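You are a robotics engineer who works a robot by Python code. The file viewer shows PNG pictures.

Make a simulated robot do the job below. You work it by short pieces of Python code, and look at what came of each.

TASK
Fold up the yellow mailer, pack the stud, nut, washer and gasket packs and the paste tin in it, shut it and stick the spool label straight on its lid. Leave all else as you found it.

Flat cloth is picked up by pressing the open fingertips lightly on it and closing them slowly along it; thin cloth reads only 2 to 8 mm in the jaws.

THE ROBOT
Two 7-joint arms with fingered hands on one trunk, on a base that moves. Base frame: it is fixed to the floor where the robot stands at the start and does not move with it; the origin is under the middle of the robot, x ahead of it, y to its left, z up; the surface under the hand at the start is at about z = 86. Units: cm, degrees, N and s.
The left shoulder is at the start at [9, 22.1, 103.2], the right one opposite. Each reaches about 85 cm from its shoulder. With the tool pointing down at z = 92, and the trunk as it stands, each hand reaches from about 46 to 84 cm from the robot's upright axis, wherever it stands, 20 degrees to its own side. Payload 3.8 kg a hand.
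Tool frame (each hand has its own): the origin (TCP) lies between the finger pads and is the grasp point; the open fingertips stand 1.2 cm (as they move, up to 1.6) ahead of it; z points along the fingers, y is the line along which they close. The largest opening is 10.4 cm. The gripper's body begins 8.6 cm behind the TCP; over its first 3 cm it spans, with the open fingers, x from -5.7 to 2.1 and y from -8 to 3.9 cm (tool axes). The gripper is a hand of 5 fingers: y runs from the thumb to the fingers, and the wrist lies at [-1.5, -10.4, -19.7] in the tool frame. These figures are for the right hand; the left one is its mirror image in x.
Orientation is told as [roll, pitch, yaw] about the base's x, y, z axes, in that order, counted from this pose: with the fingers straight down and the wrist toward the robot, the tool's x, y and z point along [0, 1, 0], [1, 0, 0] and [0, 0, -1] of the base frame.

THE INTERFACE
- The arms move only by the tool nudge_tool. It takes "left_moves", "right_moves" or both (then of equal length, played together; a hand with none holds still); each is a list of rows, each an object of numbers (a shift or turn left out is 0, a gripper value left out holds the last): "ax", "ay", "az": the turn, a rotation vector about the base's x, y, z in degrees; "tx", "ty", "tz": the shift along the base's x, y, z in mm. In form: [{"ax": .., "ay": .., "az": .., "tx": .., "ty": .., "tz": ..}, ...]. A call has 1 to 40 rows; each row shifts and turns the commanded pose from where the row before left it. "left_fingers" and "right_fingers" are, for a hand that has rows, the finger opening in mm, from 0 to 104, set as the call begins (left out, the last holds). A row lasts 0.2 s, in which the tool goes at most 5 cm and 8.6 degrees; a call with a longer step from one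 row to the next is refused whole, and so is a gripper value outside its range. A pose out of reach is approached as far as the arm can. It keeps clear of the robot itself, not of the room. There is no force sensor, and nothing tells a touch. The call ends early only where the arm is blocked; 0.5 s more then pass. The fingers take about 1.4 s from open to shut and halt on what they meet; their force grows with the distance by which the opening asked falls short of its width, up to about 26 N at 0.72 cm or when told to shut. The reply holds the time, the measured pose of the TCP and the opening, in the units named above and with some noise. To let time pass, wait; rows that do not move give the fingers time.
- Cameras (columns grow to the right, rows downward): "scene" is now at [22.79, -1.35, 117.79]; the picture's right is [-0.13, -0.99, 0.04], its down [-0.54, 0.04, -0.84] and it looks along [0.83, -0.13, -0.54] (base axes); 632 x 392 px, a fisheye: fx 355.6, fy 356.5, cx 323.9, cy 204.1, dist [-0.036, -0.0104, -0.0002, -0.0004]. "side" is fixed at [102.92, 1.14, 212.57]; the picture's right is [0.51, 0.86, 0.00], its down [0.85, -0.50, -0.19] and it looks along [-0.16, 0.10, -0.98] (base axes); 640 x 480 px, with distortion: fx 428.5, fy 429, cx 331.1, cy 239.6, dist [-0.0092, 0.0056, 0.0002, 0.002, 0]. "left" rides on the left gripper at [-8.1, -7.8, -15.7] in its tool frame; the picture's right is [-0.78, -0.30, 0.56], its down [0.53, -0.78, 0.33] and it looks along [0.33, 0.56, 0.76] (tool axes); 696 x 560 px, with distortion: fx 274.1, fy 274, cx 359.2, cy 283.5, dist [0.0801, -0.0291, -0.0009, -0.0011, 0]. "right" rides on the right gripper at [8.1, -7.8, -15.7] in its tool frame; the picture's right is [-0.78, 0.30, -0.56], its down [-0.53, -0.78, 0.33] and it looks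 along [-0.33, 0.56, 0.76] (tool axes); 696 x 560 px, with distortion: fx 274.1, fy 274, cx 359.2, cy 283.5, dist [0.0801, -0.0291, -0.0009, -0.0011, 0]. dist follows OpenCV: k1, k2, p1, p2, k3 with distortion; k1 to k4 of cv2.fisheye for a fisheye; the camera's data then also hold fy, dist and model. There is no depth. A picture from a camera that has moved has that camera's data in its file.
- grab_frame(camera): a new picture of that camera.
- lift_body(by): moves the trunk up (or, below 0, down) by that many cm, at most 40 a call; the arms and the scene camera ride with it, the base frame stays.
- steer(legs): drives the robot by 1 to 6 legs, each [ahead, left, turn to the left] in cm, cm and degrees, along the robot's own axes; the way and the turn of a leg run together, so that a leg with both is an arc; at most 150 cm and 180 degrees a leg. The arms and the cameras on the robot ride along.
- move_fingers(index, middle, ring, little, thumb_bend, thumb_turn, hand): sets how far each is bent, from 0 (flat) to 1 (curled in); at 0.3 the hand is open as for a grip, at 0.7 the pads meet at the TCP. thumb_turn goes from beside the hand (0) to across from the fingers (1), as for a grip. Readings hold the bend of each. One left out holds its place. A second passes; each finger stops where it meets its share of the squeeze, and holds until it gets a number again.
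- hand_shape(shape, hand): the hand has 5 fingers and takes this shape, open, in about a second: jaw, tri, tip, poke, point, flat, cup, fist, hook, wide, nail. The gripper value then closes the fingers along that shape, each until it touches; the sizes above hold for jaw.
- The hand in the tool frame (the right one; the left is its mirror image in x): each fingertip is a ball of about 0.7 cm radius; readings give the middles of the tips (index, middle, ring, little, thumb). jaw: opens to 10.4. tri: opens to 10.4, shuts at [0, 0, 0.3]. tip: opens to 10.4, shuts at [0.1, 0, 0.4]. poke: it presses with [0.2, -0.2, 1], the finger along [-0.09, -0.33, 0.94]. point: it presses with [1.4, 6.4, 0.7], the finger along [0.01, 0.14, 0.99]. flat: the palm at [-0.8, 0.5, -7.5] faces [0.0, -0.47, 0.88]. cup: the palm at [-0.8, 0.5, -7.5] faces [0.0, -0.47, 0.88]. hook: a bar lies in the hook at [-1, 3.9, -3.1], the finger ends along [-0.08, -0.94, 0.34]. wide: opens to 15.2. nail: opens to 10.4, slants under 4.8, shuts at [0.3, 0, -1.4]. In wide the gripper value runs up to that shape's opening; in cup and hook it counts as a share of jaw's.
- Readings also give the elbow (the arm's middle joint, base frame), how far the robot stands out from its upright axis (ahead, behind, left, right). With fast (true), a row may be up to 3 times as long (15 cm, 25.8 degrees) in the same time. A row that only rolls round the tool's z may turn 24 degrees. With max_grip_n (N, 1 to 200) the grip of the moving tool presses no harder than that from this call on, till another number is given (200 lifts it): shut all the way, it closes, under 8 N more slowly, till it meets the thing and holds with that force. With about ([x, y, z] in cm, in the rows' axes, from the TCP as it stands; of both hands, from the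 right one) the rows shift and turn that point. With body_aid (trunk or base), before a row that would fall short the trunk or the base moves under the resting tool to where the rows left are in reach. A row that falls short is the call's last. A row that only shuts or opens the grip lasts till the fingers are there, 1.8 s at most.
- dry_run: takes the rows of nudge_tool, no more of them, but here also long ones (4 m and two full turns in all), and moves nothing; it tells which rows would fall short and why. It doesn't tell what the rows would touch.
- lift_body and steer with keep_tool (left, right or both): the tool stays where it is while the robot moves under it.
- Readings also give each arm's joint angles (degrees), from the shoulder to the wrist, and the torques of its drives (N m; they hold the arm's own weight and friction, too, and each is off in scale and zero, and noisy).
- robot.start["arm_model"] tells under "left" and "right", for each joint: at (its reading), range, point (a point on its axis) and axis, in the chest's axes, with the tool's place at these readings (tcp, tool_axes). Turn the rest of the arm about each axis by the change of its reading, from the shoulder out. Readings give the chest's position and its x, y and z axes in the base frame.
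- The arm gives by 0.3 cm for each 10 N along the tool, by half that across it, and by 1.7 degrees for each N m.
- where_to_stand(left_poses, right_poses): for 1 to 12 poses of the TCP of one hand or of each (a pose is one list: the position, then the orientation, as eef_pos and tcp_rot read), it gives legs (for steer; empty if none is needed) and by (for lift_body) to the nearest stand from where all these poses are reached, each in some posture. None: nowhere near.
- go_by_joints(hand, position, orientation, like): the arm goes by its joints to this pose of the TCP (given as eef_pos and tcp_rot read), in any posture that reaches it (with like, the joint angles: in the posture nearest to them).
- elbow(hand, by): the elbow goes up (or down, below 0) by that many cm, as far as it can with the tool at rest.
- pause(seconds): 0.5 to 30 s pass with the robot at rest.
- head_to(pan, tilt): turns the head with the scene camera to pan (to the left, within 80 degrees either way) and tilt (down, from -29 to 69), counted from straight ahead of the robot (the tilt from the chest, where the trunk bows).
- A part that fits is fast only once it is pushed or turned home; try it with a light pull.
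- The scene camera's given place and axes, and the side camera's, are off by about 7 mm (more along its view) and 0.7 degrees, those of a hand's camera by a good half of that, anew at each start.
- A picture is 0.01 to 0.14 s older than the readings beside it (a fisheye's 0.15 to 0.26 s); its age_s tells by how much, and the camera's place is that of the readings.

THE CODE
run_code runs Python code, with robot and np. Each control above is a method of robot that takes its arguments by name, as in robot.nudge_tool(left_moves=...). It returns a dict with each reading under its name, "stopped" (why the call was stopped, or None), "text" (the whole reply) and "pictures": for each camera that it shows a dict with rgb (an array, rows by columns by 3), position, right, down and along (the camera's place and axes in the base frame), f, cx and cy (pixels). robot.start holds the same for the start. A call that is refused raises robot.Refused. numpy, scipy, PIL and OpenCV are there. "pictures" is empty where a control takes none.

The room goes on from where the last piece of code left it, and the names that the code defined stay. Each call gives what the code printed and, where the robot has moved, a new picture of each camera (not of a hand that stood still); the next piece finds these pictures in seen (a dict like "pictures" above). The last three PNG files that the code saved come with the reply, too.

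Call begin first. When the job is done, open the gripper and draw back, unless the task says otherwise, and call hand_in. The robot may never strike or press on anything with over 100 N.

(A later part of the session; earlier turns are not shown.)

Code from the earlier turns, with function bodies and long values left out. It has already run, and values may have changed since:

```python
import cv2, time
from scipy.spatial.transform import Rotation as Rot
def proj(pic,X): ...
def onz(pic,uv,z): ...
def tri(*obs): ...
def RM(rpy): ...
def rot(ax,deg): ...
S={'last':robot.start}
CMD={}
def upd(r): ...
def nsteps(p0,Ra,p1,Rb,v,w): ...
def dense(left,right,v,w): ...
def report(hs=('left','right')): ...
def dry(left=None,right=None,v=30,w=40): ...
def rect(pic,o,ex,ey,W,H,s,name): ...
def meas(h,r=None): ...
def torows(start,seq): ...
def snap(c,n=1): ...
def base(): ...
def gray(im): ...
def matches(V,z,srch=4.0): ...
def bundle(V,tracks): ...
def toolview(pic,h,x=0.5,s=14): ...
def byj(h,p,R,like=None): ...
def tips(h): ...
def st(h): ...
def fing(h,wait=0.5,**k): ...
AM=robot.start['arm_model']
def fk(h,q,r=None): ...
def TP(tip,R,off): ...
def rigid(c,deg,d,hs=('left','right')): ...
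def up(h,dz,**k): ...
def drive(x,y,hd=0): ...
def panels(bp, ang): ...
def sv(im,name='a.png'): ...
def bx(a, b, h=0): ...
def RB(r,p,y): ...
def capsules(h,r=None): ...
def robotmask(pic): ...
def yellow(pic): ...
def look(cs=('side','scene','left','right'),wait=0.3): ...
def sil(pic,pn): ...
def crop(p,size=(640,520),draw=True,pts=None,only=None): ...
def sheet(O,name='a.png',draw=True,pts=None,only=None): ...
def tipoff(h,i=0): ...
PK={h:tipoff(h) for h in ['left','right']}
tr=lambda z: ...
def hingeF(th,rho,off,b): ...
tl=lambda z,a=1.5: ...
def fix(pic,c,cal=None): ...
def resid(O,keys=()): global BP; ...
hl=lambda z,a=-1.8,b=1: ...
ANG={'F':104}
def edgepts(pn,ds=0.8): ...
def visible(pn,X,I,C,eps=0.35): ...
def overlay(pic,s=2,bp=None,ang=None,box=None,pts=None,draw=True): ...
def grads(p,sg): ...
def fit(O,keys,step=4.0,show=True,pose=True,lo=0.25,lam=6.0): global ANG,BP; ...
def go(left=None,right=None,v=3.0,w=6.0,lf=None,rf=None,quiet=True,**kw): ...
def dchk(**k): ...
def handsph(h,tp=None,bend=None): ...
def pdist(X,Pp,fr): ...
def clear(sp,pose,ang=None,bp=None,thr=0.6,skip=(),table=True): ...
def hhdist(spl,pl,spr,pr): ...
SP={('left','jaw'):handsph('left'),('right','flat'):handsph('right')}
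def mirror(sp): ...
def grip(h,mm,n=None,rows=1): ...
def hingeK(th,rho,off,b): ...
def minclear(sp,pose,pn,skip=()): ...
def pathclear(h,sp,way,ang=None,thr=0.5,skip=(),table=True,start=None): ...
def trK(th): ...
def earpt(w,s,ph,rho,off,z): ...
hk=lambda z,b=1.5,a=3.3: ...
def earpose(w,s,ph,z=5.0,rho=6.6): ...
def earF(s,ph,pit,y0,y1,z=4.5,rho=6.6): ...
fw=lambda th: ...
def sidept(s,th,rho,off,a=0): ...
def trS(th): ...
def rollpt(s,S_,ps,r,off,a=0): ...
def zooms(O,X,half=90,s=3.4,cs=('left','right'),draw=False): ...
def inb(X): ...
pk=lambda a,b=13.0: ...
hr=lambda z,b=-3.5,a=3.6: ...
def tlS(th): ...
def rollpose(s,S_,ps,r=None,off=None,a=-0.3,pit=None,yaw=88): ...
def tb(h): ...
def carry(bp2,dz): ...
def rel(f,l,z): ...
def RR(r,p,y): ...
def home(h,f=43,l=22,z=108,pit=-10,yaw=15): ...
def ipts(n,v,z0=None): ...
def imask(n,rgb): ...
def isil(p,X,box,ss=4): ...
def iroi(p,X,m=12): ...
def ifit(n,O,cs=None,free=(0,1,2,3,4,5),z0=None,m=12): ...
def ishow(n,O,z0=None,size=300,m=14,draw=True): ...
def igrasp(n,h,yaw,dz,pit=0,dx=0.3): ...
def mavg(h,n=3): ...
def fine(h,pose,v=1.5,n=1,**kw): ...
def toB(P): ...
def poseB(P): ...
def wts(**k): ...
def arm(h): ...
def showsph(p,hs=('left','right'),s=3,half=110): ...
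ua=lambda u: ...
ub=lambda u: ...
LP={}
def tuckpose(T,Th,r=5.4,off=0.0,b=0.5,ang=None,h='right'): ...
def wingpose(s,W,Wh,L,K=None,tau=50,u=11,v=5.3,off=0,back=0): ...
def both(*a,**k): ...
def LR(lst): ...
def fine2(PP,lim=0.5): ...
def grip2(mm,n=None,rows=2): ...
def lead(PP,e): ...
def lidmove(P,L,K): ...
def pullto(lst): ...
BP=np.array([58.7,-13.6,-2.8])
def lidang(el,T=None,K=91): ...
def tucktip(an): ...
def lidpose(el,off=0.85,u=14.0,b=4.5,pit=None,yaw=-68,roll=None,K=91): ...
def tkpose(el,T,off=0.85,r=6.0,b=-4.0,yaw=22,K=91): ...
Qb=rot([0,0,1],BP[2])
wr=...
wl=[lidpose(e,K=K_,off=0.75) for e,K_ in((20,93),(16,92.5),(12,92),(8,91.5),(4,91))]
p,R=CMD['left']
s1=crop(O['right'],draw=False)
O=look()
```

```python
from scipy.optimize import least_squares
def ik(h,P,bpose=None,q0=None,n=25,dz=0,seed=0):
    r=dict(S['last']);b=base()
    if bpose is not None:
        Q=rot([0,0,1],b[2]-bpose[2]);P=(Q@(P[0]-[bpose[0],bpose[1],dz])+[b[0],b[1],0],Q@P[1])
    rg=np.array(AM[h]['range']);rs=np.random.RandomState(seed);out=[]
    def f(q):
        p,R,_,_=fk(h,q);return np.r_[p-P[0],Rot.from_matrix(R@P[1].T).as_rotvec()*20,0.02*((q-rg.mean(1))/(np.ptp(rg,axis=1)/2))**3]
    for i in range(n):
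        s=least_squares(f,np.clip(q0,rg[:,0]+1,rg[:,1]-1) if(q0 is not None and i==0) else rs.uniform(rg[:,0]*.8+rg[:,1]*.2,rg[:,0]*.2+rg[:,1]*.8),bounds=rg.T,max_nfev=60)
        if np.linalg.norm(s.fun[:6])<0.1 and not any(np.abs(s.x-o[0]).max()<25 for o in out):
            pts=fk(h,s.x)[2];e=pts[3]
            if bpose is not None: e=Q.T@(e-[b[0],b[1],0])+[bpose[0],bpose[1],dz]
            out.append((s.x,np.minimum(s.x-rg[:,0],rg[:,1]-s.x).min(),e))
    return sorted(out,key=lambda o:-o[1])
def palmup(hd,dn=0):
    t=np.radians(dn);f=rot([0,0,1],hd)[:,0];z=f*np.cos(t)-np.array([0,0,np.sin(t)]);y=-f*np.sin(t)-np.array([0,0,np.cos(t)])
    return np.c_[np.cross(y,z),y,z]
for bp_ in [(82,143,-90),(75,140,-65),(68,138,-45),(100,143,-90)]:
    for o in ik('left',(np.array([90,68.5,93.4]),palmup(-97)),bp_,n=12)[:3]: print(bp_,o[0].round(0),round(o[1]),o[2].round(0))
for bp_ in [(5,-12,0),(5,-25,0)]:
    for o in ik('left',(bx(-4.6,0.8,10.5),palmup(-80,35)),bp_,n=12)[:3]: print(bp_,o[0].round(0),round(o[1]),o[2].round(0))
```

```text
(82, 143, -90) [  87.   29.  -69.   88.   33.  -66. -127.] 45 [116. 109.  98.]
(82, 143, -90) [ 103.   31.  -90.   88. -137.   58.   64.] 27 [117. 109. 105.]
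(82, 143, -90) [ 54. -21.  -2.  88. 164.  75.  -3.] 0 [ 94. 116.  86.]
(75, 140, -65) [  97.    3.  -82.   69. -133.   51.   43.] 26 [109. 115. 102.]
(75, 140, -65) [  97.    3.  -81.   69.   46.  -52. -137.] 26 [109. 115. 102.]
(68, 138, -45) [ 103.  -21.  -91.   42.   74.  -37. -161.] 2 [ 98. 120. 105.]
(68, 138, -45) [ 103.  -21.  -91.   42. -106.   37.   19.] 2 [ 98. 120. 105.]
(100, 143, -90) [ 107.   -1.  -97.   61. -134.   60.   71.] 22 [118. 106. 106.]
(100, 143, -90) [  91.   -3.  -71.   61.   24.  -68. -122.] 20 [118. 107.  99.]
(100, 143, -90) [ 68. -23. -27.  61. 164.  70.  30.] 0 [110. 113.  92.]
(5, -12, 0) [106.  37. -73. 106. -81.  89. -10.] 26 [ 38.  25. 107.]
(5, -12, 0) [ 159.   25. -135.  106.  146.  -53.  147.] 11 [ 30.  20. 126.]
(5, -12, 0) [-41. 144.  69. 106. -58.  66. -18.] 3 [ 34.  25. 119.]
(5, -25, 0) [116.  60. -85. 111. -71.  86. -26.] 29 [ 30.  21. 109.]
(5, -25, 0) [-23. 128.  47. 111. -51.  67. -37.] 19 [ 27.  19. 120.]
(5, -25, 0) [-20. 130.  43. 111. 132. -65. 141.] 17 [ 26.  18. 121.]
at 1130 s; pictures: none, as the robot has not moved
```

```python
BOX=dict(BP=BP.copy(),ANG=dict(ANG))
wl=[(CMD['left'][0]+[-3,6,8],RB(0,-10,-55)),home('left',f=42,l=20,z=122,pit=-35)]
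wr=[(CMD['right'][0]+[-3,0,10],RB(0,-30,45)),home('right',f=42,l=20,z=122,pit=-35)]
dchk(left=wl,right=wr);go(left=wl,right=wr,v=4,w=8)
upd(robot.hand_shape(shape='jaw',hand='right'));grip('right',30,n=200)
drive(-2,66,0)
P=(np.array([57,50,97.]),RM([0,-28,-8]));dchk(right=P);go(right=P,v=4,w=8)
upd(robot.head_to(pan=0,tilt=22))
O=look(('right','scene'))
# rectify the card plane
c0=np.array([65.8,54.3,86.2]);ex=np.array([0,-1,0.]);ey=np.array([80.9-65.5,0,111.7-86.2]);ey/=np.linalg.norm(ey)
def cardrect(p,u0,u1,v0,v1,s):
    U,V=np.meshgrid(np.arange(u0,u1,1/s),np.arange(v1,v0,-1/s));X=c0+U.ravel()[:,None]*ex+V.ravel()[:,None]*ey
    uv=proj(p,X).astype(np.float32).reshape(*U.shape,2);return cv2.remap(p['rgb'],uv[...,0],uv[...,1],cv2.INTER_CUBIC)
sv(cardrect(O['right'],-24,2,-1,22,45),'a.png')
```

```text
right open 2.82 [0.62, 0.59, 0.58, 0.58, 0.6, 1.0] [[0.6, 2.01, 0.32], [-1.14, 2.14, 0.35], [-2.67, 2.23, -0.01], [-4.25, 2.53, -1.14], [0.02, -1.62, 0.18]]
base [-2.2  65.57 -0.1 ] [46.4, 34.7, 57.2, 57.5]
at 1144 s; pictures: scene, right, left, side, a.png
```

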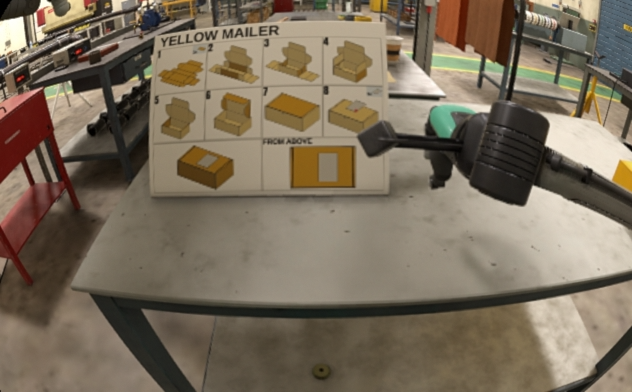

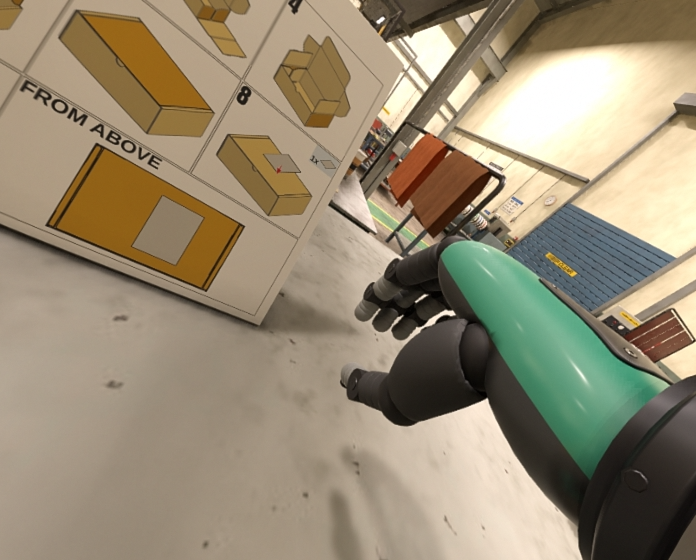

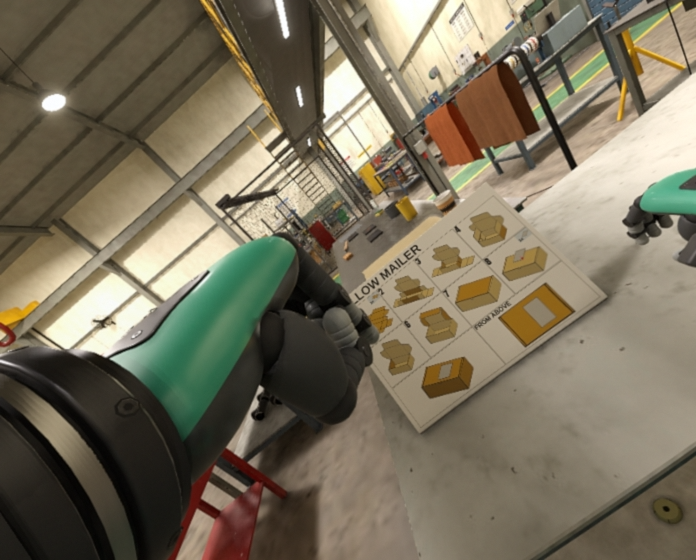

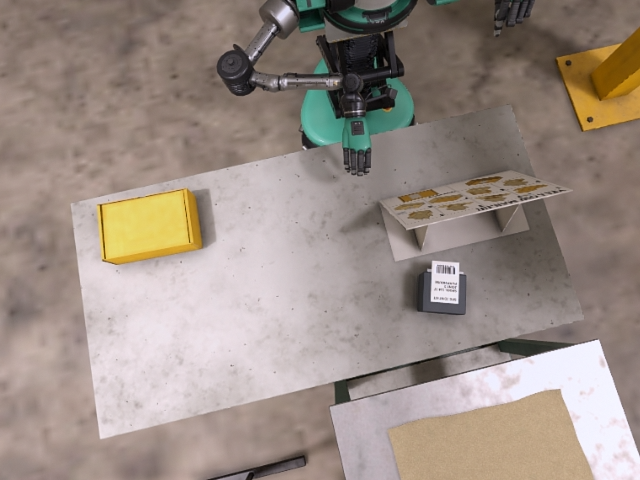

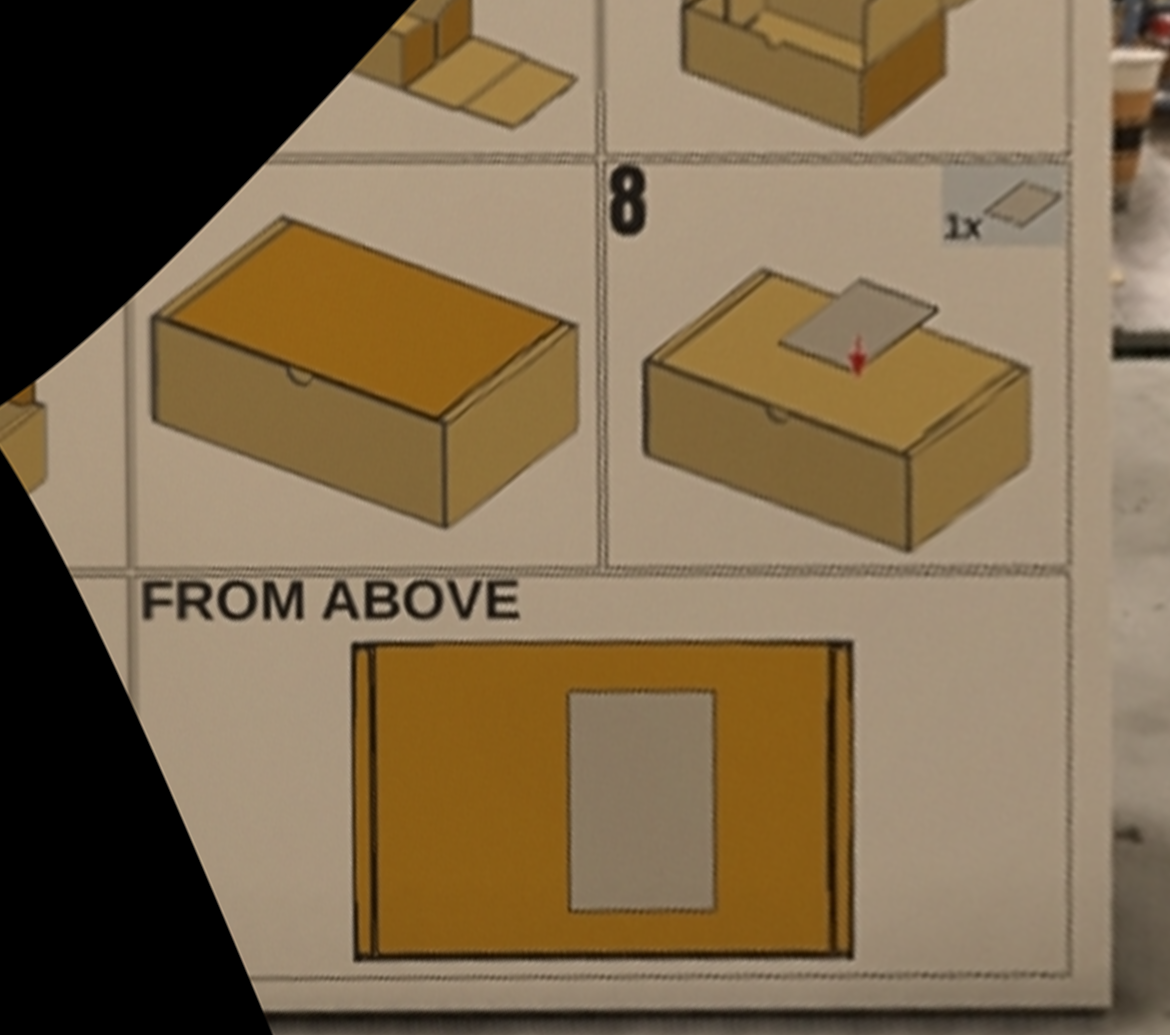

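```python
import inspect
report(['left','right'])
go(right=(np.array([50,48,108.]),CMD['right'][1]))
go(right=home('right',f=42,l=20,z=122,pit=-35))
report(['left','right'])
drive(-8,75,0);drive(3,124,-60)
```

```text
left pos [ 40.39  85.38 122.14] rpy [  0.1 -35.1 -15.4] err [-0.05  0.18 -0.14] ang 0.0 open 0.0 q [117.5, 75.2, -40.8, 131.5, 84.3, -81.3, 44.7]
right pos [56.9  50.12 96.91] rpy [  0.1 -27.9  -7.7] err [-0.1   0.12 -0.09] ang 0.4 open 3.0 q [97.5, 54.0, -76.0, 125.8, 28.3, -83.9, 76.9]
left pos [ 40.41  85.39 122.12] rpy [  0.1 -35.1 -15.4] err [-0.02  0.2  -0.16] ang 0.0 open 0.0 q [117.1, 75.6, -41.0, 131.8, 84.2, -80.8, 44.8]
right pos [ 39.7   45.62 121.87] rpy [  0.1 -35.1  14.7] err [-0.06  0.11 -0.13] ang 0.2 open 3.0 q [116.0, 76.0, -39.7, 132.8, 84.7, -80.8, 45.4]
base [-8.08 74.85 -0.3 ] [45.9, 35.3, 57.4, 57.2]
base [  3.03 124.31 -60.  ] [45.9, 38.8, 57.2, 57.4]
at 1155 s; pictures: scene, right, left, side
```

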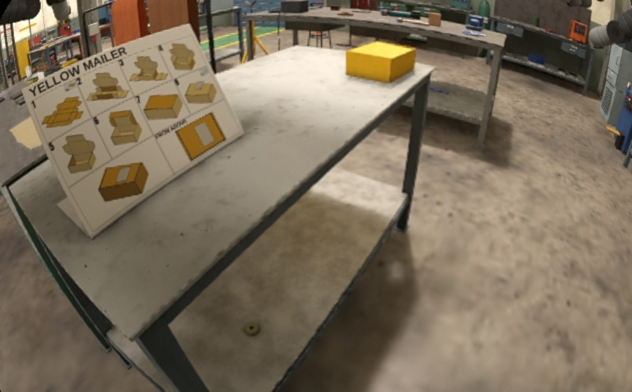

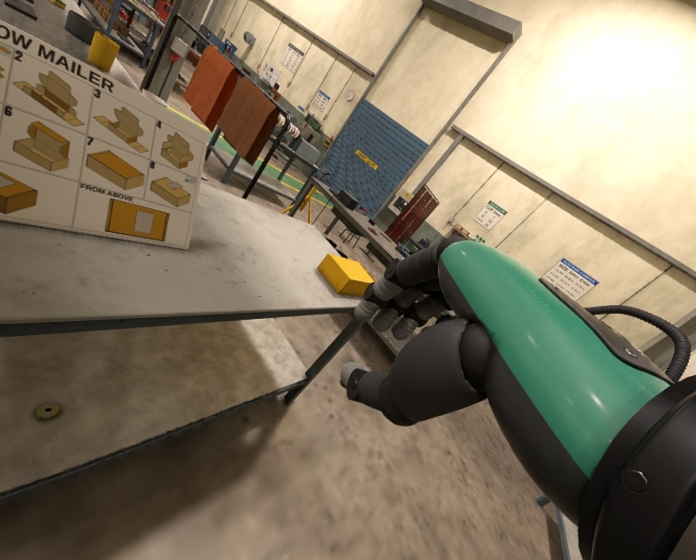

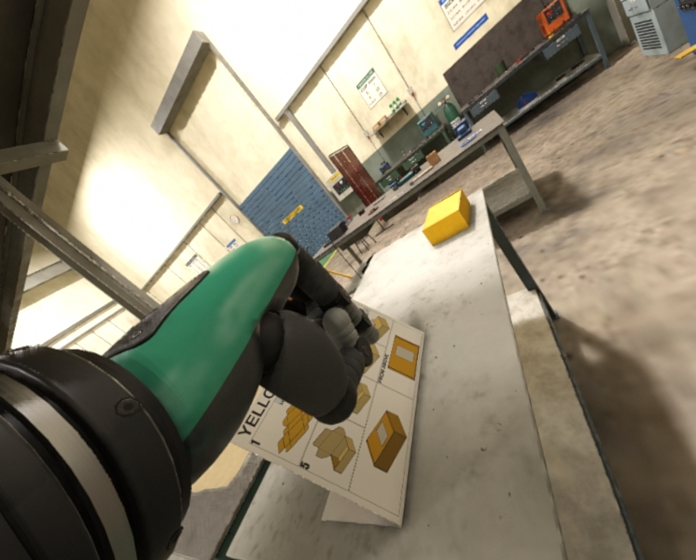

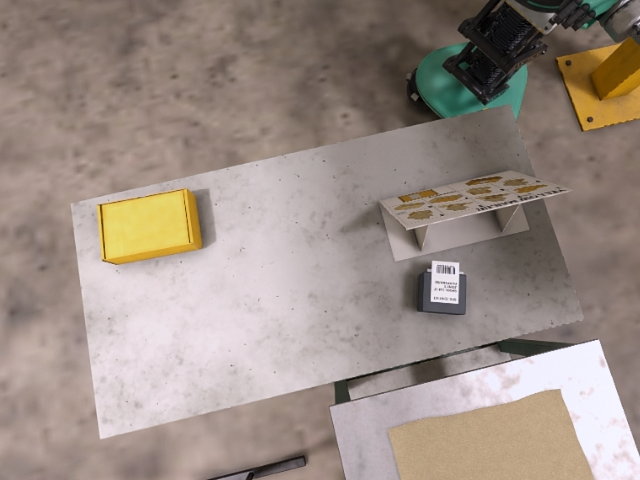

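```python
drive(30,146,base()[2]);drive(45,146,-90);drive(82,143,-90)
upd(robot.head_to(pan=0,tilt=25))
```

```text
base [ 30.36 146.05 -60.2 ] [45.9, 39.2, 57.3, 57.3]
base [ 45.21 145.92 -90.  ] [46.0, 38.2, 57.3, 57.3]
base [ 81.66 143.29 -90.  ] [45.9, 38.9, 57.1, 57.5]
at 1164 s; pictures: scene, right, left, side
```

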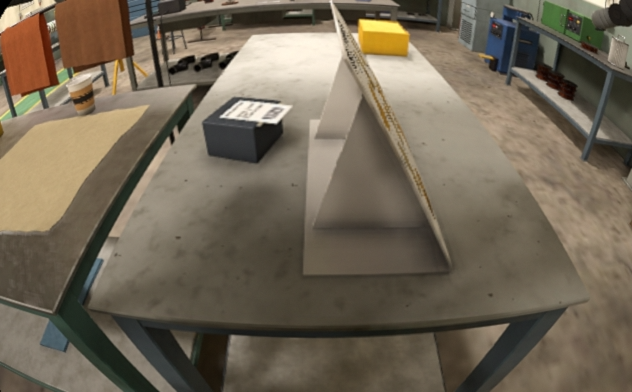

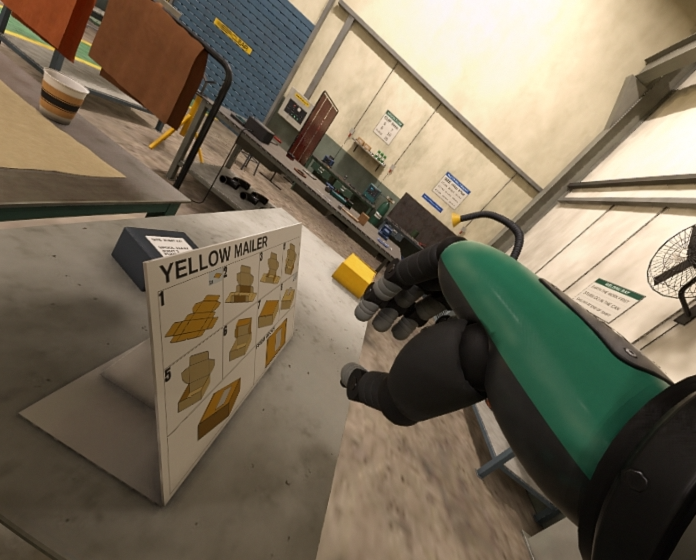

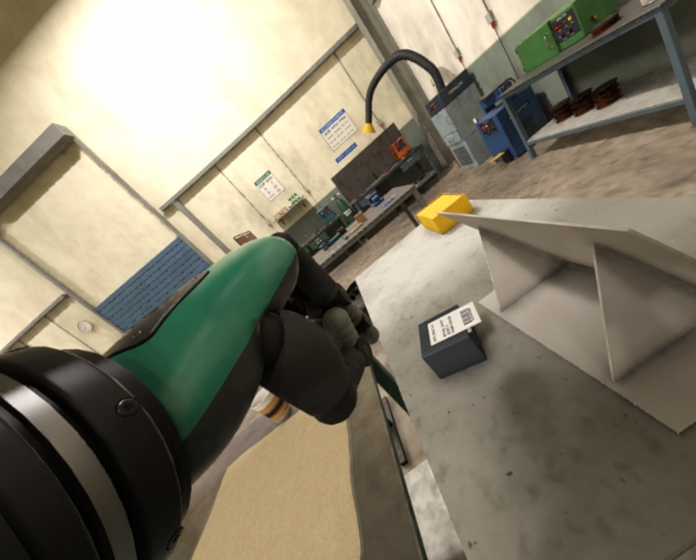

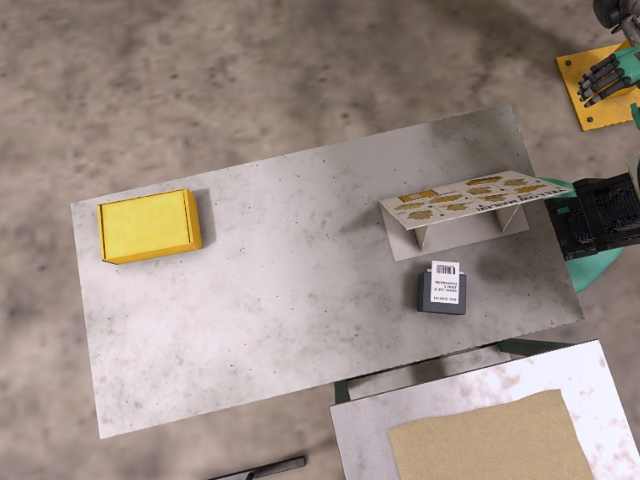

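```python
r=upd(robot.hand_shape(shape='tip',hand='left'))
print(r['left_fingertips'],r['left_bend'])
grip('left',24,n=4)
print(AM['left']['range'])
Rp=palmup(-97)
for P in [(np.array([90,68.5,93.4]),Rp),(np.array([92,80,97]),Rp),(np.array([100,85,122]),Rp),(np.array([100,95,122]),Rp)]:
    print(P[0])
    for q,m,e in ik('left',P): print('  ',q.round(),round(m),e.round())
print(LP)
O=look(('scene','left','side'))
sv(np.hstack([zooms(O,np.array([93,65,93.]),half=60,s=5,cs=('scene','left'))]))
```

```text
[[0.0, 5.83, 0.3], [0.9, -0.35, -4.75], [2.48, -0.66, -5.47], [3.67, -0.9, -6.15], [0.05, -5.6, 0.29]] [0.31, 0.93, 0.95, 0.96, 0.33, 0.98]
left open 2.21 [0.6, 0.93, 0.95, 0.96, 0.62, 1.0] [[-0.03, 1.92, 0.36], [0.9, -0.35, -4.75], [2.48, -0.66, -5.47], [3.65, -0.78, -6.2], [0.02, -2.01, 0.33]]
[[-66.0, 170.0], [-23.0, 147.0], [-147.0, 147.0], [2.0, 144.0], [-164.0, 164.0], [-115.0, 115.0], [-172.0, 172.0]]
[90.  68.5 93.4]
   [  86.   29.  -70.   88.   33.  -65. -127.] 45 [116. 109.  99.]
   [  94.   31.  -80.   88. -142.   61.   59.] 22 [116. 109. 102.]
   [  73.   22.  -51.   88. -157.   71.   42.] 7 [113. 110.  93.]
   [ 52. -21.  -2.  88. 164.  74.  -4.] 0 [ 93. 116.  87.]
[92 80 97]
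   [  89.   45.  -72.  118.   37.  -77. -115.] 26 [122. 113. 101.]
   [  87.   44.  -70.  118. -144.   78.   64.] 20 [122. 113. 101.]
   [ -42.  141.   56.  118. -130.   54.   91.] 6 [120. 114. 118.]
   [-39. 143.  52. 118.  51. -52. -87.] 4 [120. 114. 120.]
   [  60.   28.  -39.  118. -160.   90.   42.] 4 [116. 115.  89.]
   [ 39. -19. -10. 118. 164.  92.  -4.] 0 [ 94. 121.  82.]
   [ 38. -23.  -9. 118. -19. -90. 172.] 0 [ 92. 122.  83.]
[100  85 122]
   [ 129.   54.  -72.  111.   77.  -87. -130.] 28 [126. 118. 115.]
   [ 127.   53.  -69.  110. -104.   88.   49.] 27 [126. 117. 115.]
   [ -14.  127.   66.  111.   92.  -67. -128.] 20 [125. 125. 123.]
   [  1. 134.  47. 110. -78.  57.  50.] 13 [123. 128. 127.]
   [   7.  138.   40.  111.  107.  -51. -132.] 9 [122. 130. 129.]
[100  95 122]
   [133.  61. -65. 126. -95.  95.  58.] 18 [128. 121. 115.]
   [ 24. 130.  37. 126. -69.  59.  53.] 17 [125. 136. 127.]
   [  29.  134.   32.  126.  115.  -55. -129.] 13 [124. 138. 128.]
   [ 113.   53.  -42.  126.   77. -107. -124.] 8 [126. 116. 111.]
{'free far': array([87.04, 62.92, 93.39]), 'free near': array([89.38, 70.23, 93.4 ]), 'back near': array([100.3 ,  66.85,  93.46]), 'bar near': array([92.11, 70.61, 93.11]), 'disp top front near': array([93.15, 71.69, 93.71]), 'disp bot front near': array([93.21, 71.17, 86.06]), 'disp top back near': array([103.38,  67.87,  93.12]), 'card base corner': array([84.12, 53.76, 85.77]), 'strut foot': array([83.15, 62.52, 86.18])}
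at 1168 s; pictures: scene, left, side, a.png
```

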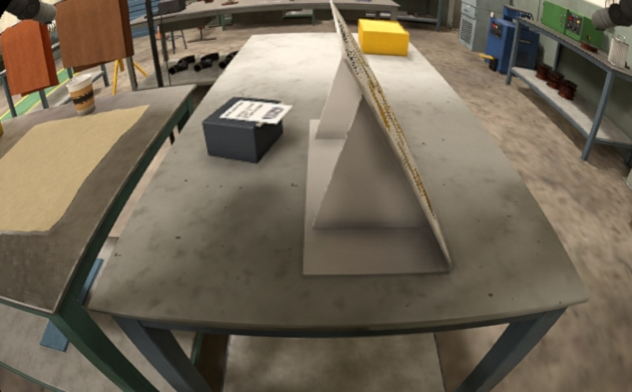

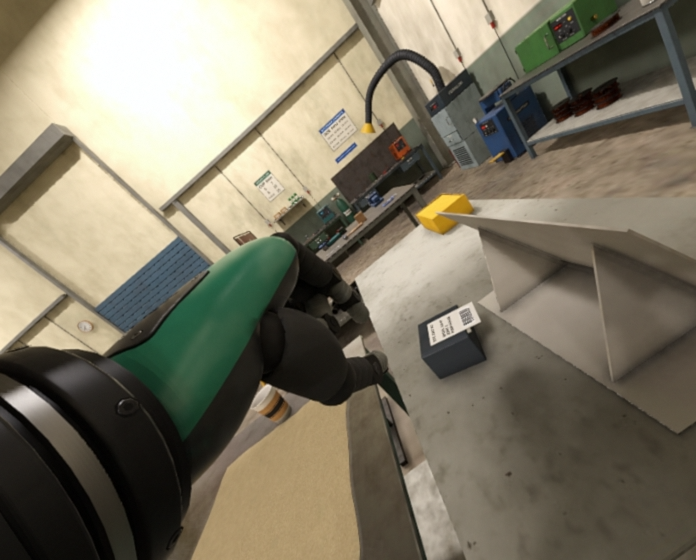

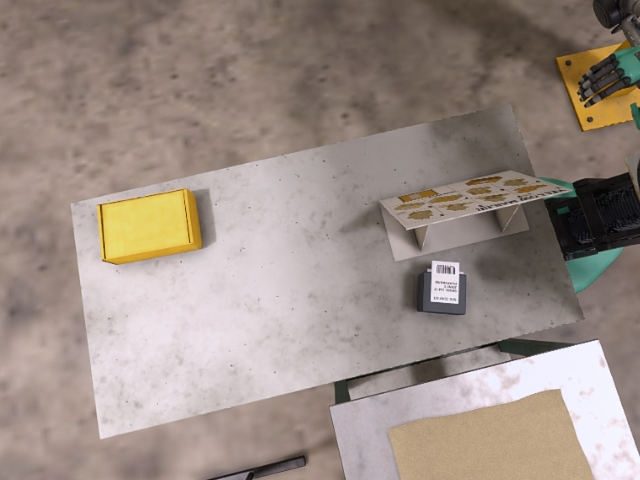

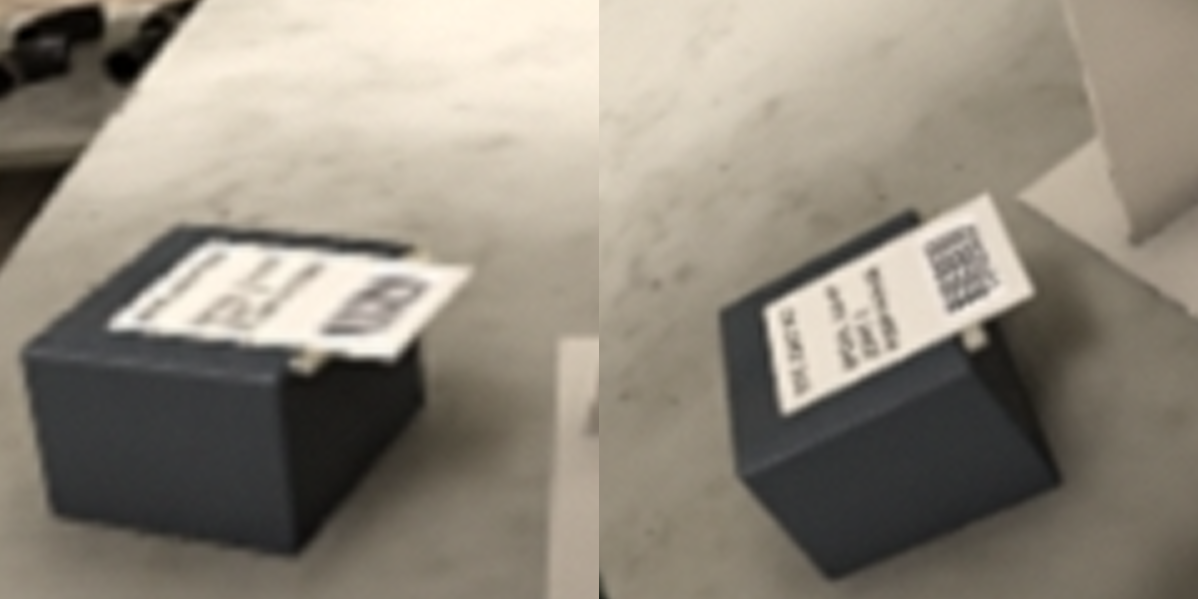

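```python
go(left=(np.array([104,92,127.]),CMD['left'][1]))
report(['left'])
q0=np.array(S['last']['left_joints']) if 'left_joints' in S['last'] else None
print([k for k in S['last'] if 'joint' in k])
P1=(np.array([102,85,126.]),Rp)
sol=ik('left',P1,q0=[127,53,-69,110,-104,88,49],n=1);print(sol)
q1=sol[0][0]
for t in np.linspace(0,1,9):
    p,R,pts,_=fk('left',q0*(1-t)+q1*t);print(round(t,2),p.round(),np.array(pts[3]).round(),np.array(pts[5]).round())
```

```text
left pos [104.11  91.89 126.77] rpy [   0.   -34.9 -105.1] err [ 0.11 -0.11 -0.23] ang 0.3 open 2.21 q [117.5, 62.7, -44.7, 111.0, 76.6, -80.9, 32.5]
['left_joint angles', 'left_joint torques', 'right_joint angles', 'right_joint torques', "left joints allow a turn about the tool's z of"]
[(array([133.2 ,  52.79, -70.7 , 103.96, -99.99,  89.12,  44.18]), np.float64(25.8759986804033), array([125.49, 118.28, 116.66]))]
Traceback (most recent call last):
  File "code164", line 10, in <module>
    p,R,pts,_=fk('left',q0*(1-t)+q1*t);print(round(t,2),p.round(),np.array(pts[3]).round(),np.array(pts[5]).round())
                        ~~^^~~~~
TypeError: unsupported operand type(s) for *: 'NoneType' and 'float'
at 1169 s; pictures: scene, left, side
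```

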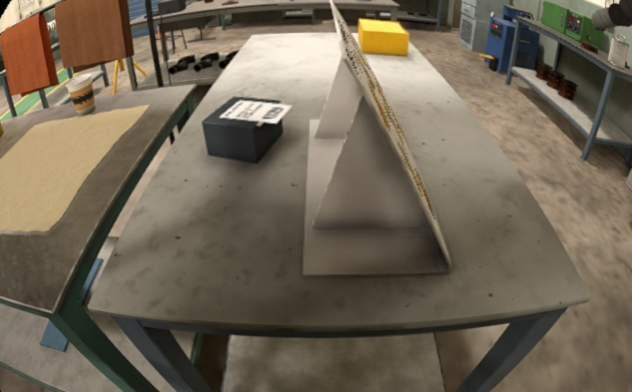

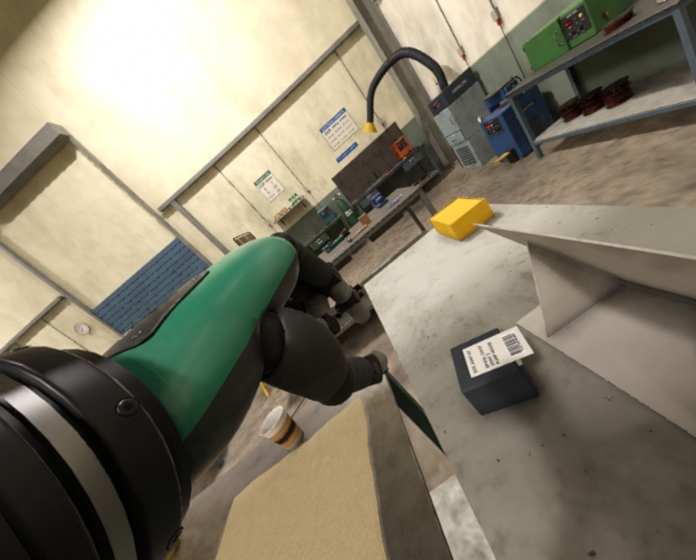

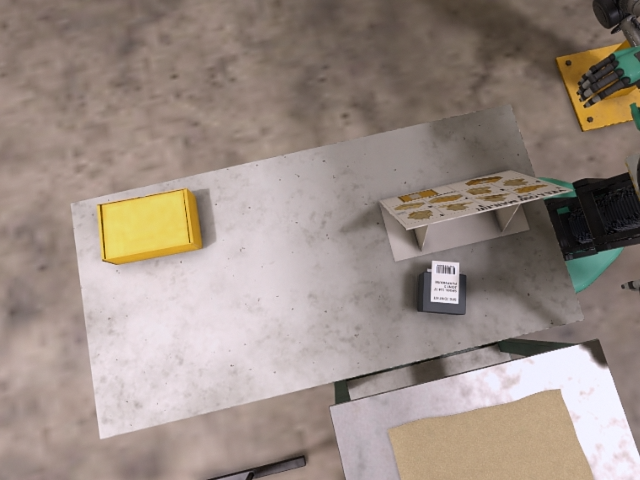

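```python
q0=np.array(S['last']['left_joint angles'])
for t in np.linspace(0,1,9):
    p,R,pts,_=fk('left',q0*(1-t)+q1*t);print(round(t,2),p.round(),np.array(pts[3]).round(),np.array(pts[5]).round())
print(S['last']['text'])
```

```text
0.0 [104.  92. 127.] [129. 121. 112.] [111. 111. 137.]
0.12 [104.  88. 137.] [129. 120. 112.] [110. 110. 137.]
0.25 [103.  90. 147.] [128. 120. 113.] [109. 109. 137.]
0.38 [ 98.  94. 151.] [128. 120. 113.] [108. 108. 137.]
0.5 [ 91.  98. 150.] [127. 119. 114.] [107. 108. 137.]
0.62 [ 86.  98. 144.] [127. 119. 115.] [106. 107. 137.]
0.75 [ 86.  94. 135.] [126. 119. 115.] [105. 106. 137.]
0.88 [ 92.  89. 128.] [126. 118. 116.] [104. 105. 137.]
1.0 [102.  85. 126.] [125. 118. 117.] [103. 105. 136.]
t: 1169.5
left_eef_pos: [126.92, 56.33, 126.77]
left_tcp_rot: [0.0, -34.9, -122.6]
left_opening: 2.21
left_shape: tip
left_bend: [0.6, 0.93, 0.95, 0.96, 0.62, 1.0]
left_fingertips: [[-0.03, 1.92, 0.36], [0.9, -0.35, -4.75], [2.48, -0.66, -5.47], [3.65, -0.78, -6.2], [0.02, -2.01, 0.33]]
left_joint angles: [117.5, 62.7, -44.7, 111.0, 76.6, -80.9, 32.5]
left_joint torques: [8.51, -1.57, 5.26, -1.92, -0.71, 0.99, 0.03]
left_elbow: [159.21, 76.56, 111.58]
right_eef_pos: [89.65, 77.83, 121.87]
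right_tcp_rot: [0.0, -35.2, -92.1]
right_opening: 3.0
right_shape: jaw
right_bend: [0.59, 0.58, 0.58, 0.58, 0.59, 1.0]
right_fingertips: [[0.61, 2.19, 0.43], [-1.14, 2.14, 0.35], [-2.67, 2.23, -0.01], [-4.25, 2.53, -1.14], [-0.06, -2.36, 0.27]]
right_joint angles: [116.1, 75.9, -39.7, 132.8, 84.6, -80.9, 45.3]
right_joint torques: [7.09, -1.6, 6.2, -5.35, -0.48, 0.94, -0.03]
right_elbow: [68.48, 111.48, 110.13]
left joints allow a turn about the tool's z of: [120.0, -110.0]
trunk travel left (down, up): [-14.9, 30.8]
robot x, y, heading: [120.95, 112.1, -107.5]
stands out: [53.9, 38.9, 54.9, 57.3]
chest position: [119.81, 107.98, 107.11]
chest axes: [[-0.2905, -0.9249, -0.2454], [0.954, -0.2997, 0.0001], [-0.0736, -0.2341, 0.9694]]
head pan, tilt: [0.1, 24.9]
at 1169 s; pictures: none, as the robot has not moved
```

```python
byj('left',P1[0],P1[1],like=q1)
```

```text
code166:2: UserWarning: Gimbal lock detected. Setting third angle to zero since it is not possible to uniquely determine all angles.
  byj('left',P1[0],P1[1],like=q1)
left pos [102.04  85.09 125.9 ] rpy [-58.9  89.9  24. ] err [ 0.04  0.09 -0.1 ] ang 0.1 open 2.21 q [133.1, 52.9, -70.4, 104.0, -99.9, 89.2, 43.9]
at 1174 s; pictures: scene, left, side
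```

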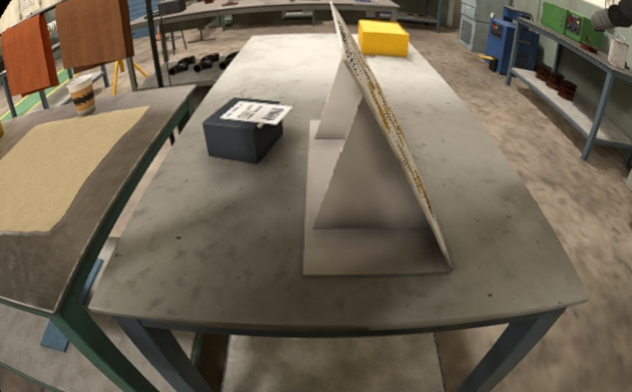

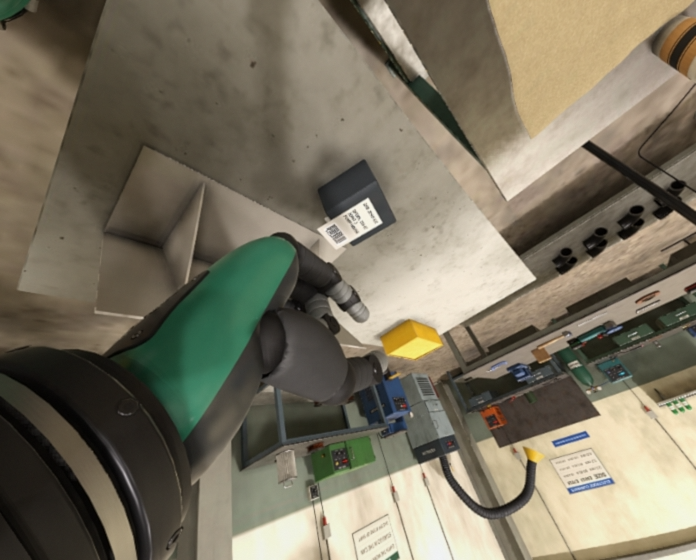

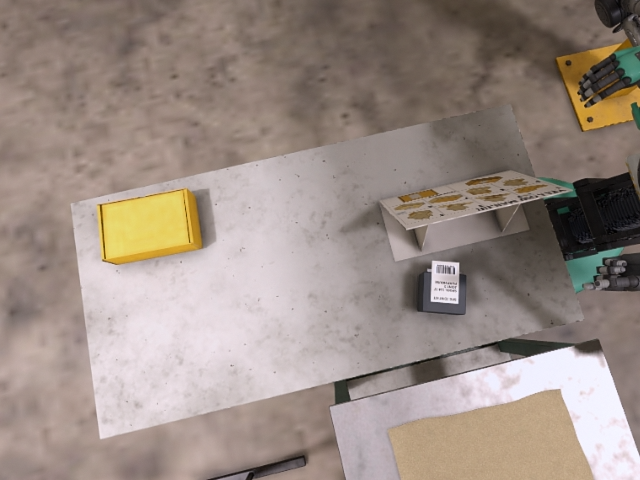

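```python
V=[]
for p in [(96,68,108),(92.5,76,102)]:
    P=(np.array(p,float),Rp);dchk(left=P);go(left=P);upd(robot.pause(seconds=0.6));V.append(snap('left',3));report(['left'])
pts=np.array([LP[k] for k in ('free far','free near','back near','bar near')])
def zm(pic,X,half=70,s=5,pts=None):
    u=proj(pic,X)[0];H,W=pic['rgb'].shape[:2];u=np.clip(u,half,[W-half,H-half]).astype(int)
    print('origin',u-half,'scale',s)
    return overlay(pic,s,box=(u[0]-half,u[1]-half,u[0]+half,u[1]+half),draw=False,pts=pts)[:int(2*half*s),:int(2*half*s)]
sv(np.hstack([zm(v,np.array([93.7,65,93.4]),pts=pts) for v in V]))
```

```text
code167:4: UserWarning: Gimbal lock detected. Setting third angle to zero since it is not possible to uniquely determine all angles.
  P=(np.array(p,float),Rp);dchk(left=P);go(left=P);upd(robot.pause(seconds=0.6));V.append(snap('left',3));report(['left'])
left pos [ 95.9   68.17 107.9 ] rpy [-82.8  90.    0. ] err [-0.1   0.17 -0.1 ] ang 0.2 open 2.21 q [113.5, 37.5, -82.3, 85.9, -120.1, 64.6, 46.6]
left pos [ 92.5   75.98 102.1 ] rpy [-82.8  90.    0. ] err [ 0.   -0.02  0.1 ] ang 0.2 open 2.21 q [109.7, 43.4, -85.7, 108.1, -130.0, 69.3, 64.2]
origin [257 162] scale 5
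origin [341 204] scale 5
at 1179 s; pictures: scene, left, side, a.png
```

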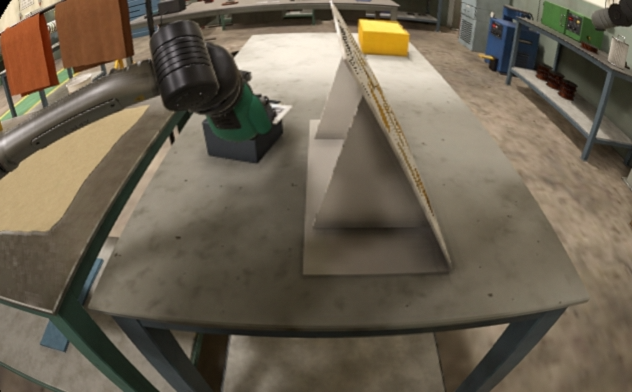

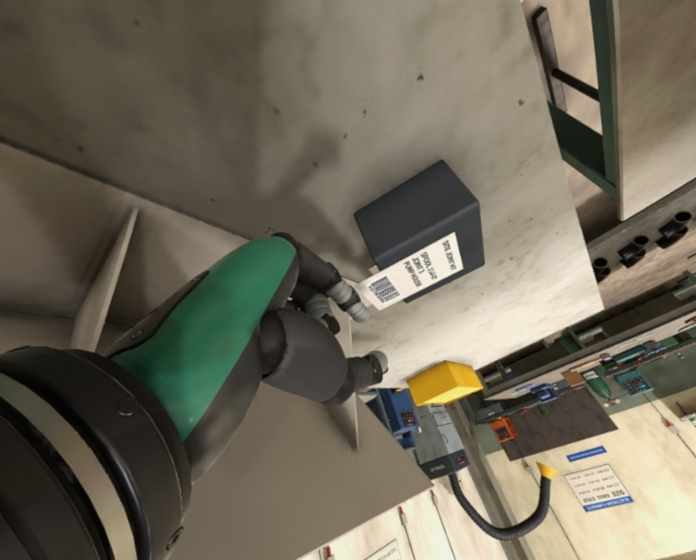

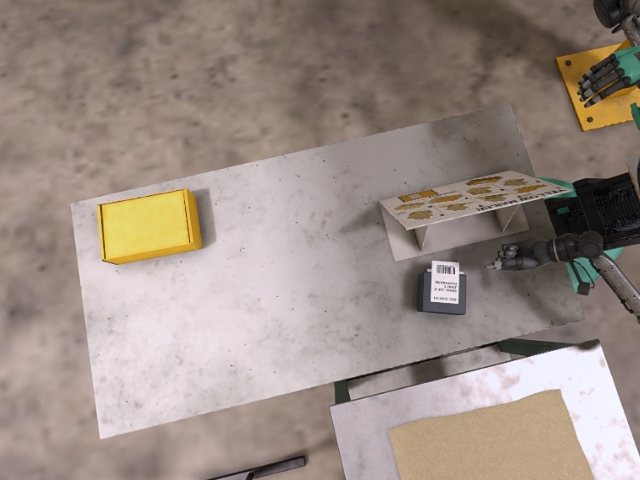

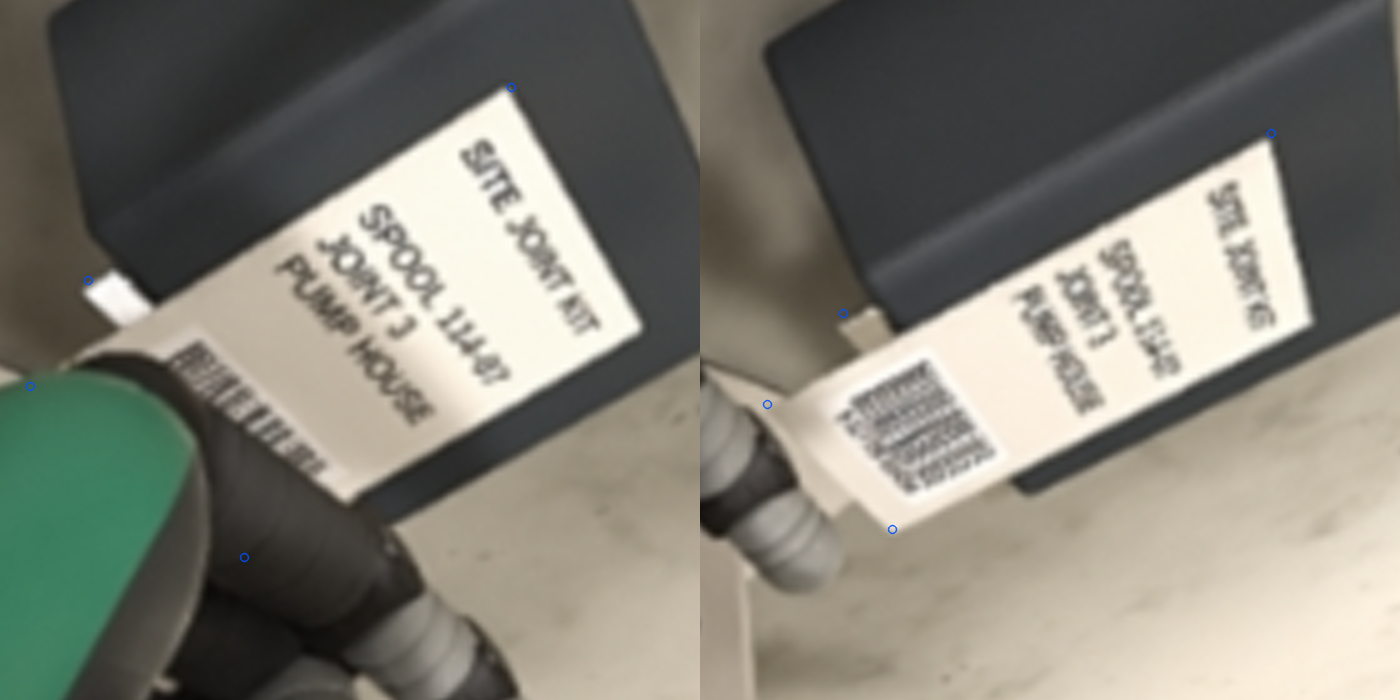

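```python
import warnings;warnings.filterwarnings('ignore')
def px(o,s,u,v): return (o[0]+(u+.5)/s-.5,o[1]+(v+.5)/s-.5)
o0,o1=(257,162),(341,204)
print('BN',tri((V[0],px(o0,5,508,88)),(V[1],px(o1,5,570,139))))
print('BF',tri((V[0],px(o0,5,643,329)),(V[1],px(o1,5,612,322))))
for n,u in dict(BN=(570,139),BF=(612,322),FF=(190,530),FN=(76,402)).items(): print(n,onz(V[1],px(o1,5,*u),93.4).round(2))
P=(np.array([91.0,75.5,93.6]),Rp);dchk(left=P);go(left=P,v=2);upd(robot.pause(seconds=0.6));V.append(snap('left',3));report(['left'])
sv(zm(V[2],np.array([93.7,66,93.4]),half=100,s=5,pts=pts))
```

```text
BN (array([100.26,  67.  ,  93.62]), array([0.03, 0.03]))
BF (array([97.97, 59.72, 93.6 ]), array([0.02, 0.02]))
BN [[100.2   66.65  93.4 ]]
BF [[97.89 59.31 93.4 ]]
FF [[86.99 62.97 93.4 ]]
FN [[89.54 70.12 93.4 ]]
left pos [91.02 75.41 93.56] rpy [-82.8  90.    0. ] err [ 0.02 -0.09 -0.04] ang 0.2 open 2.21 q [102.3, 41.0, -90.8, 107.1, -141.2, 64.6, 71.4]
origin [352 234] scale 5
at 1181 s; pictures: scene, left, side, a.png
```

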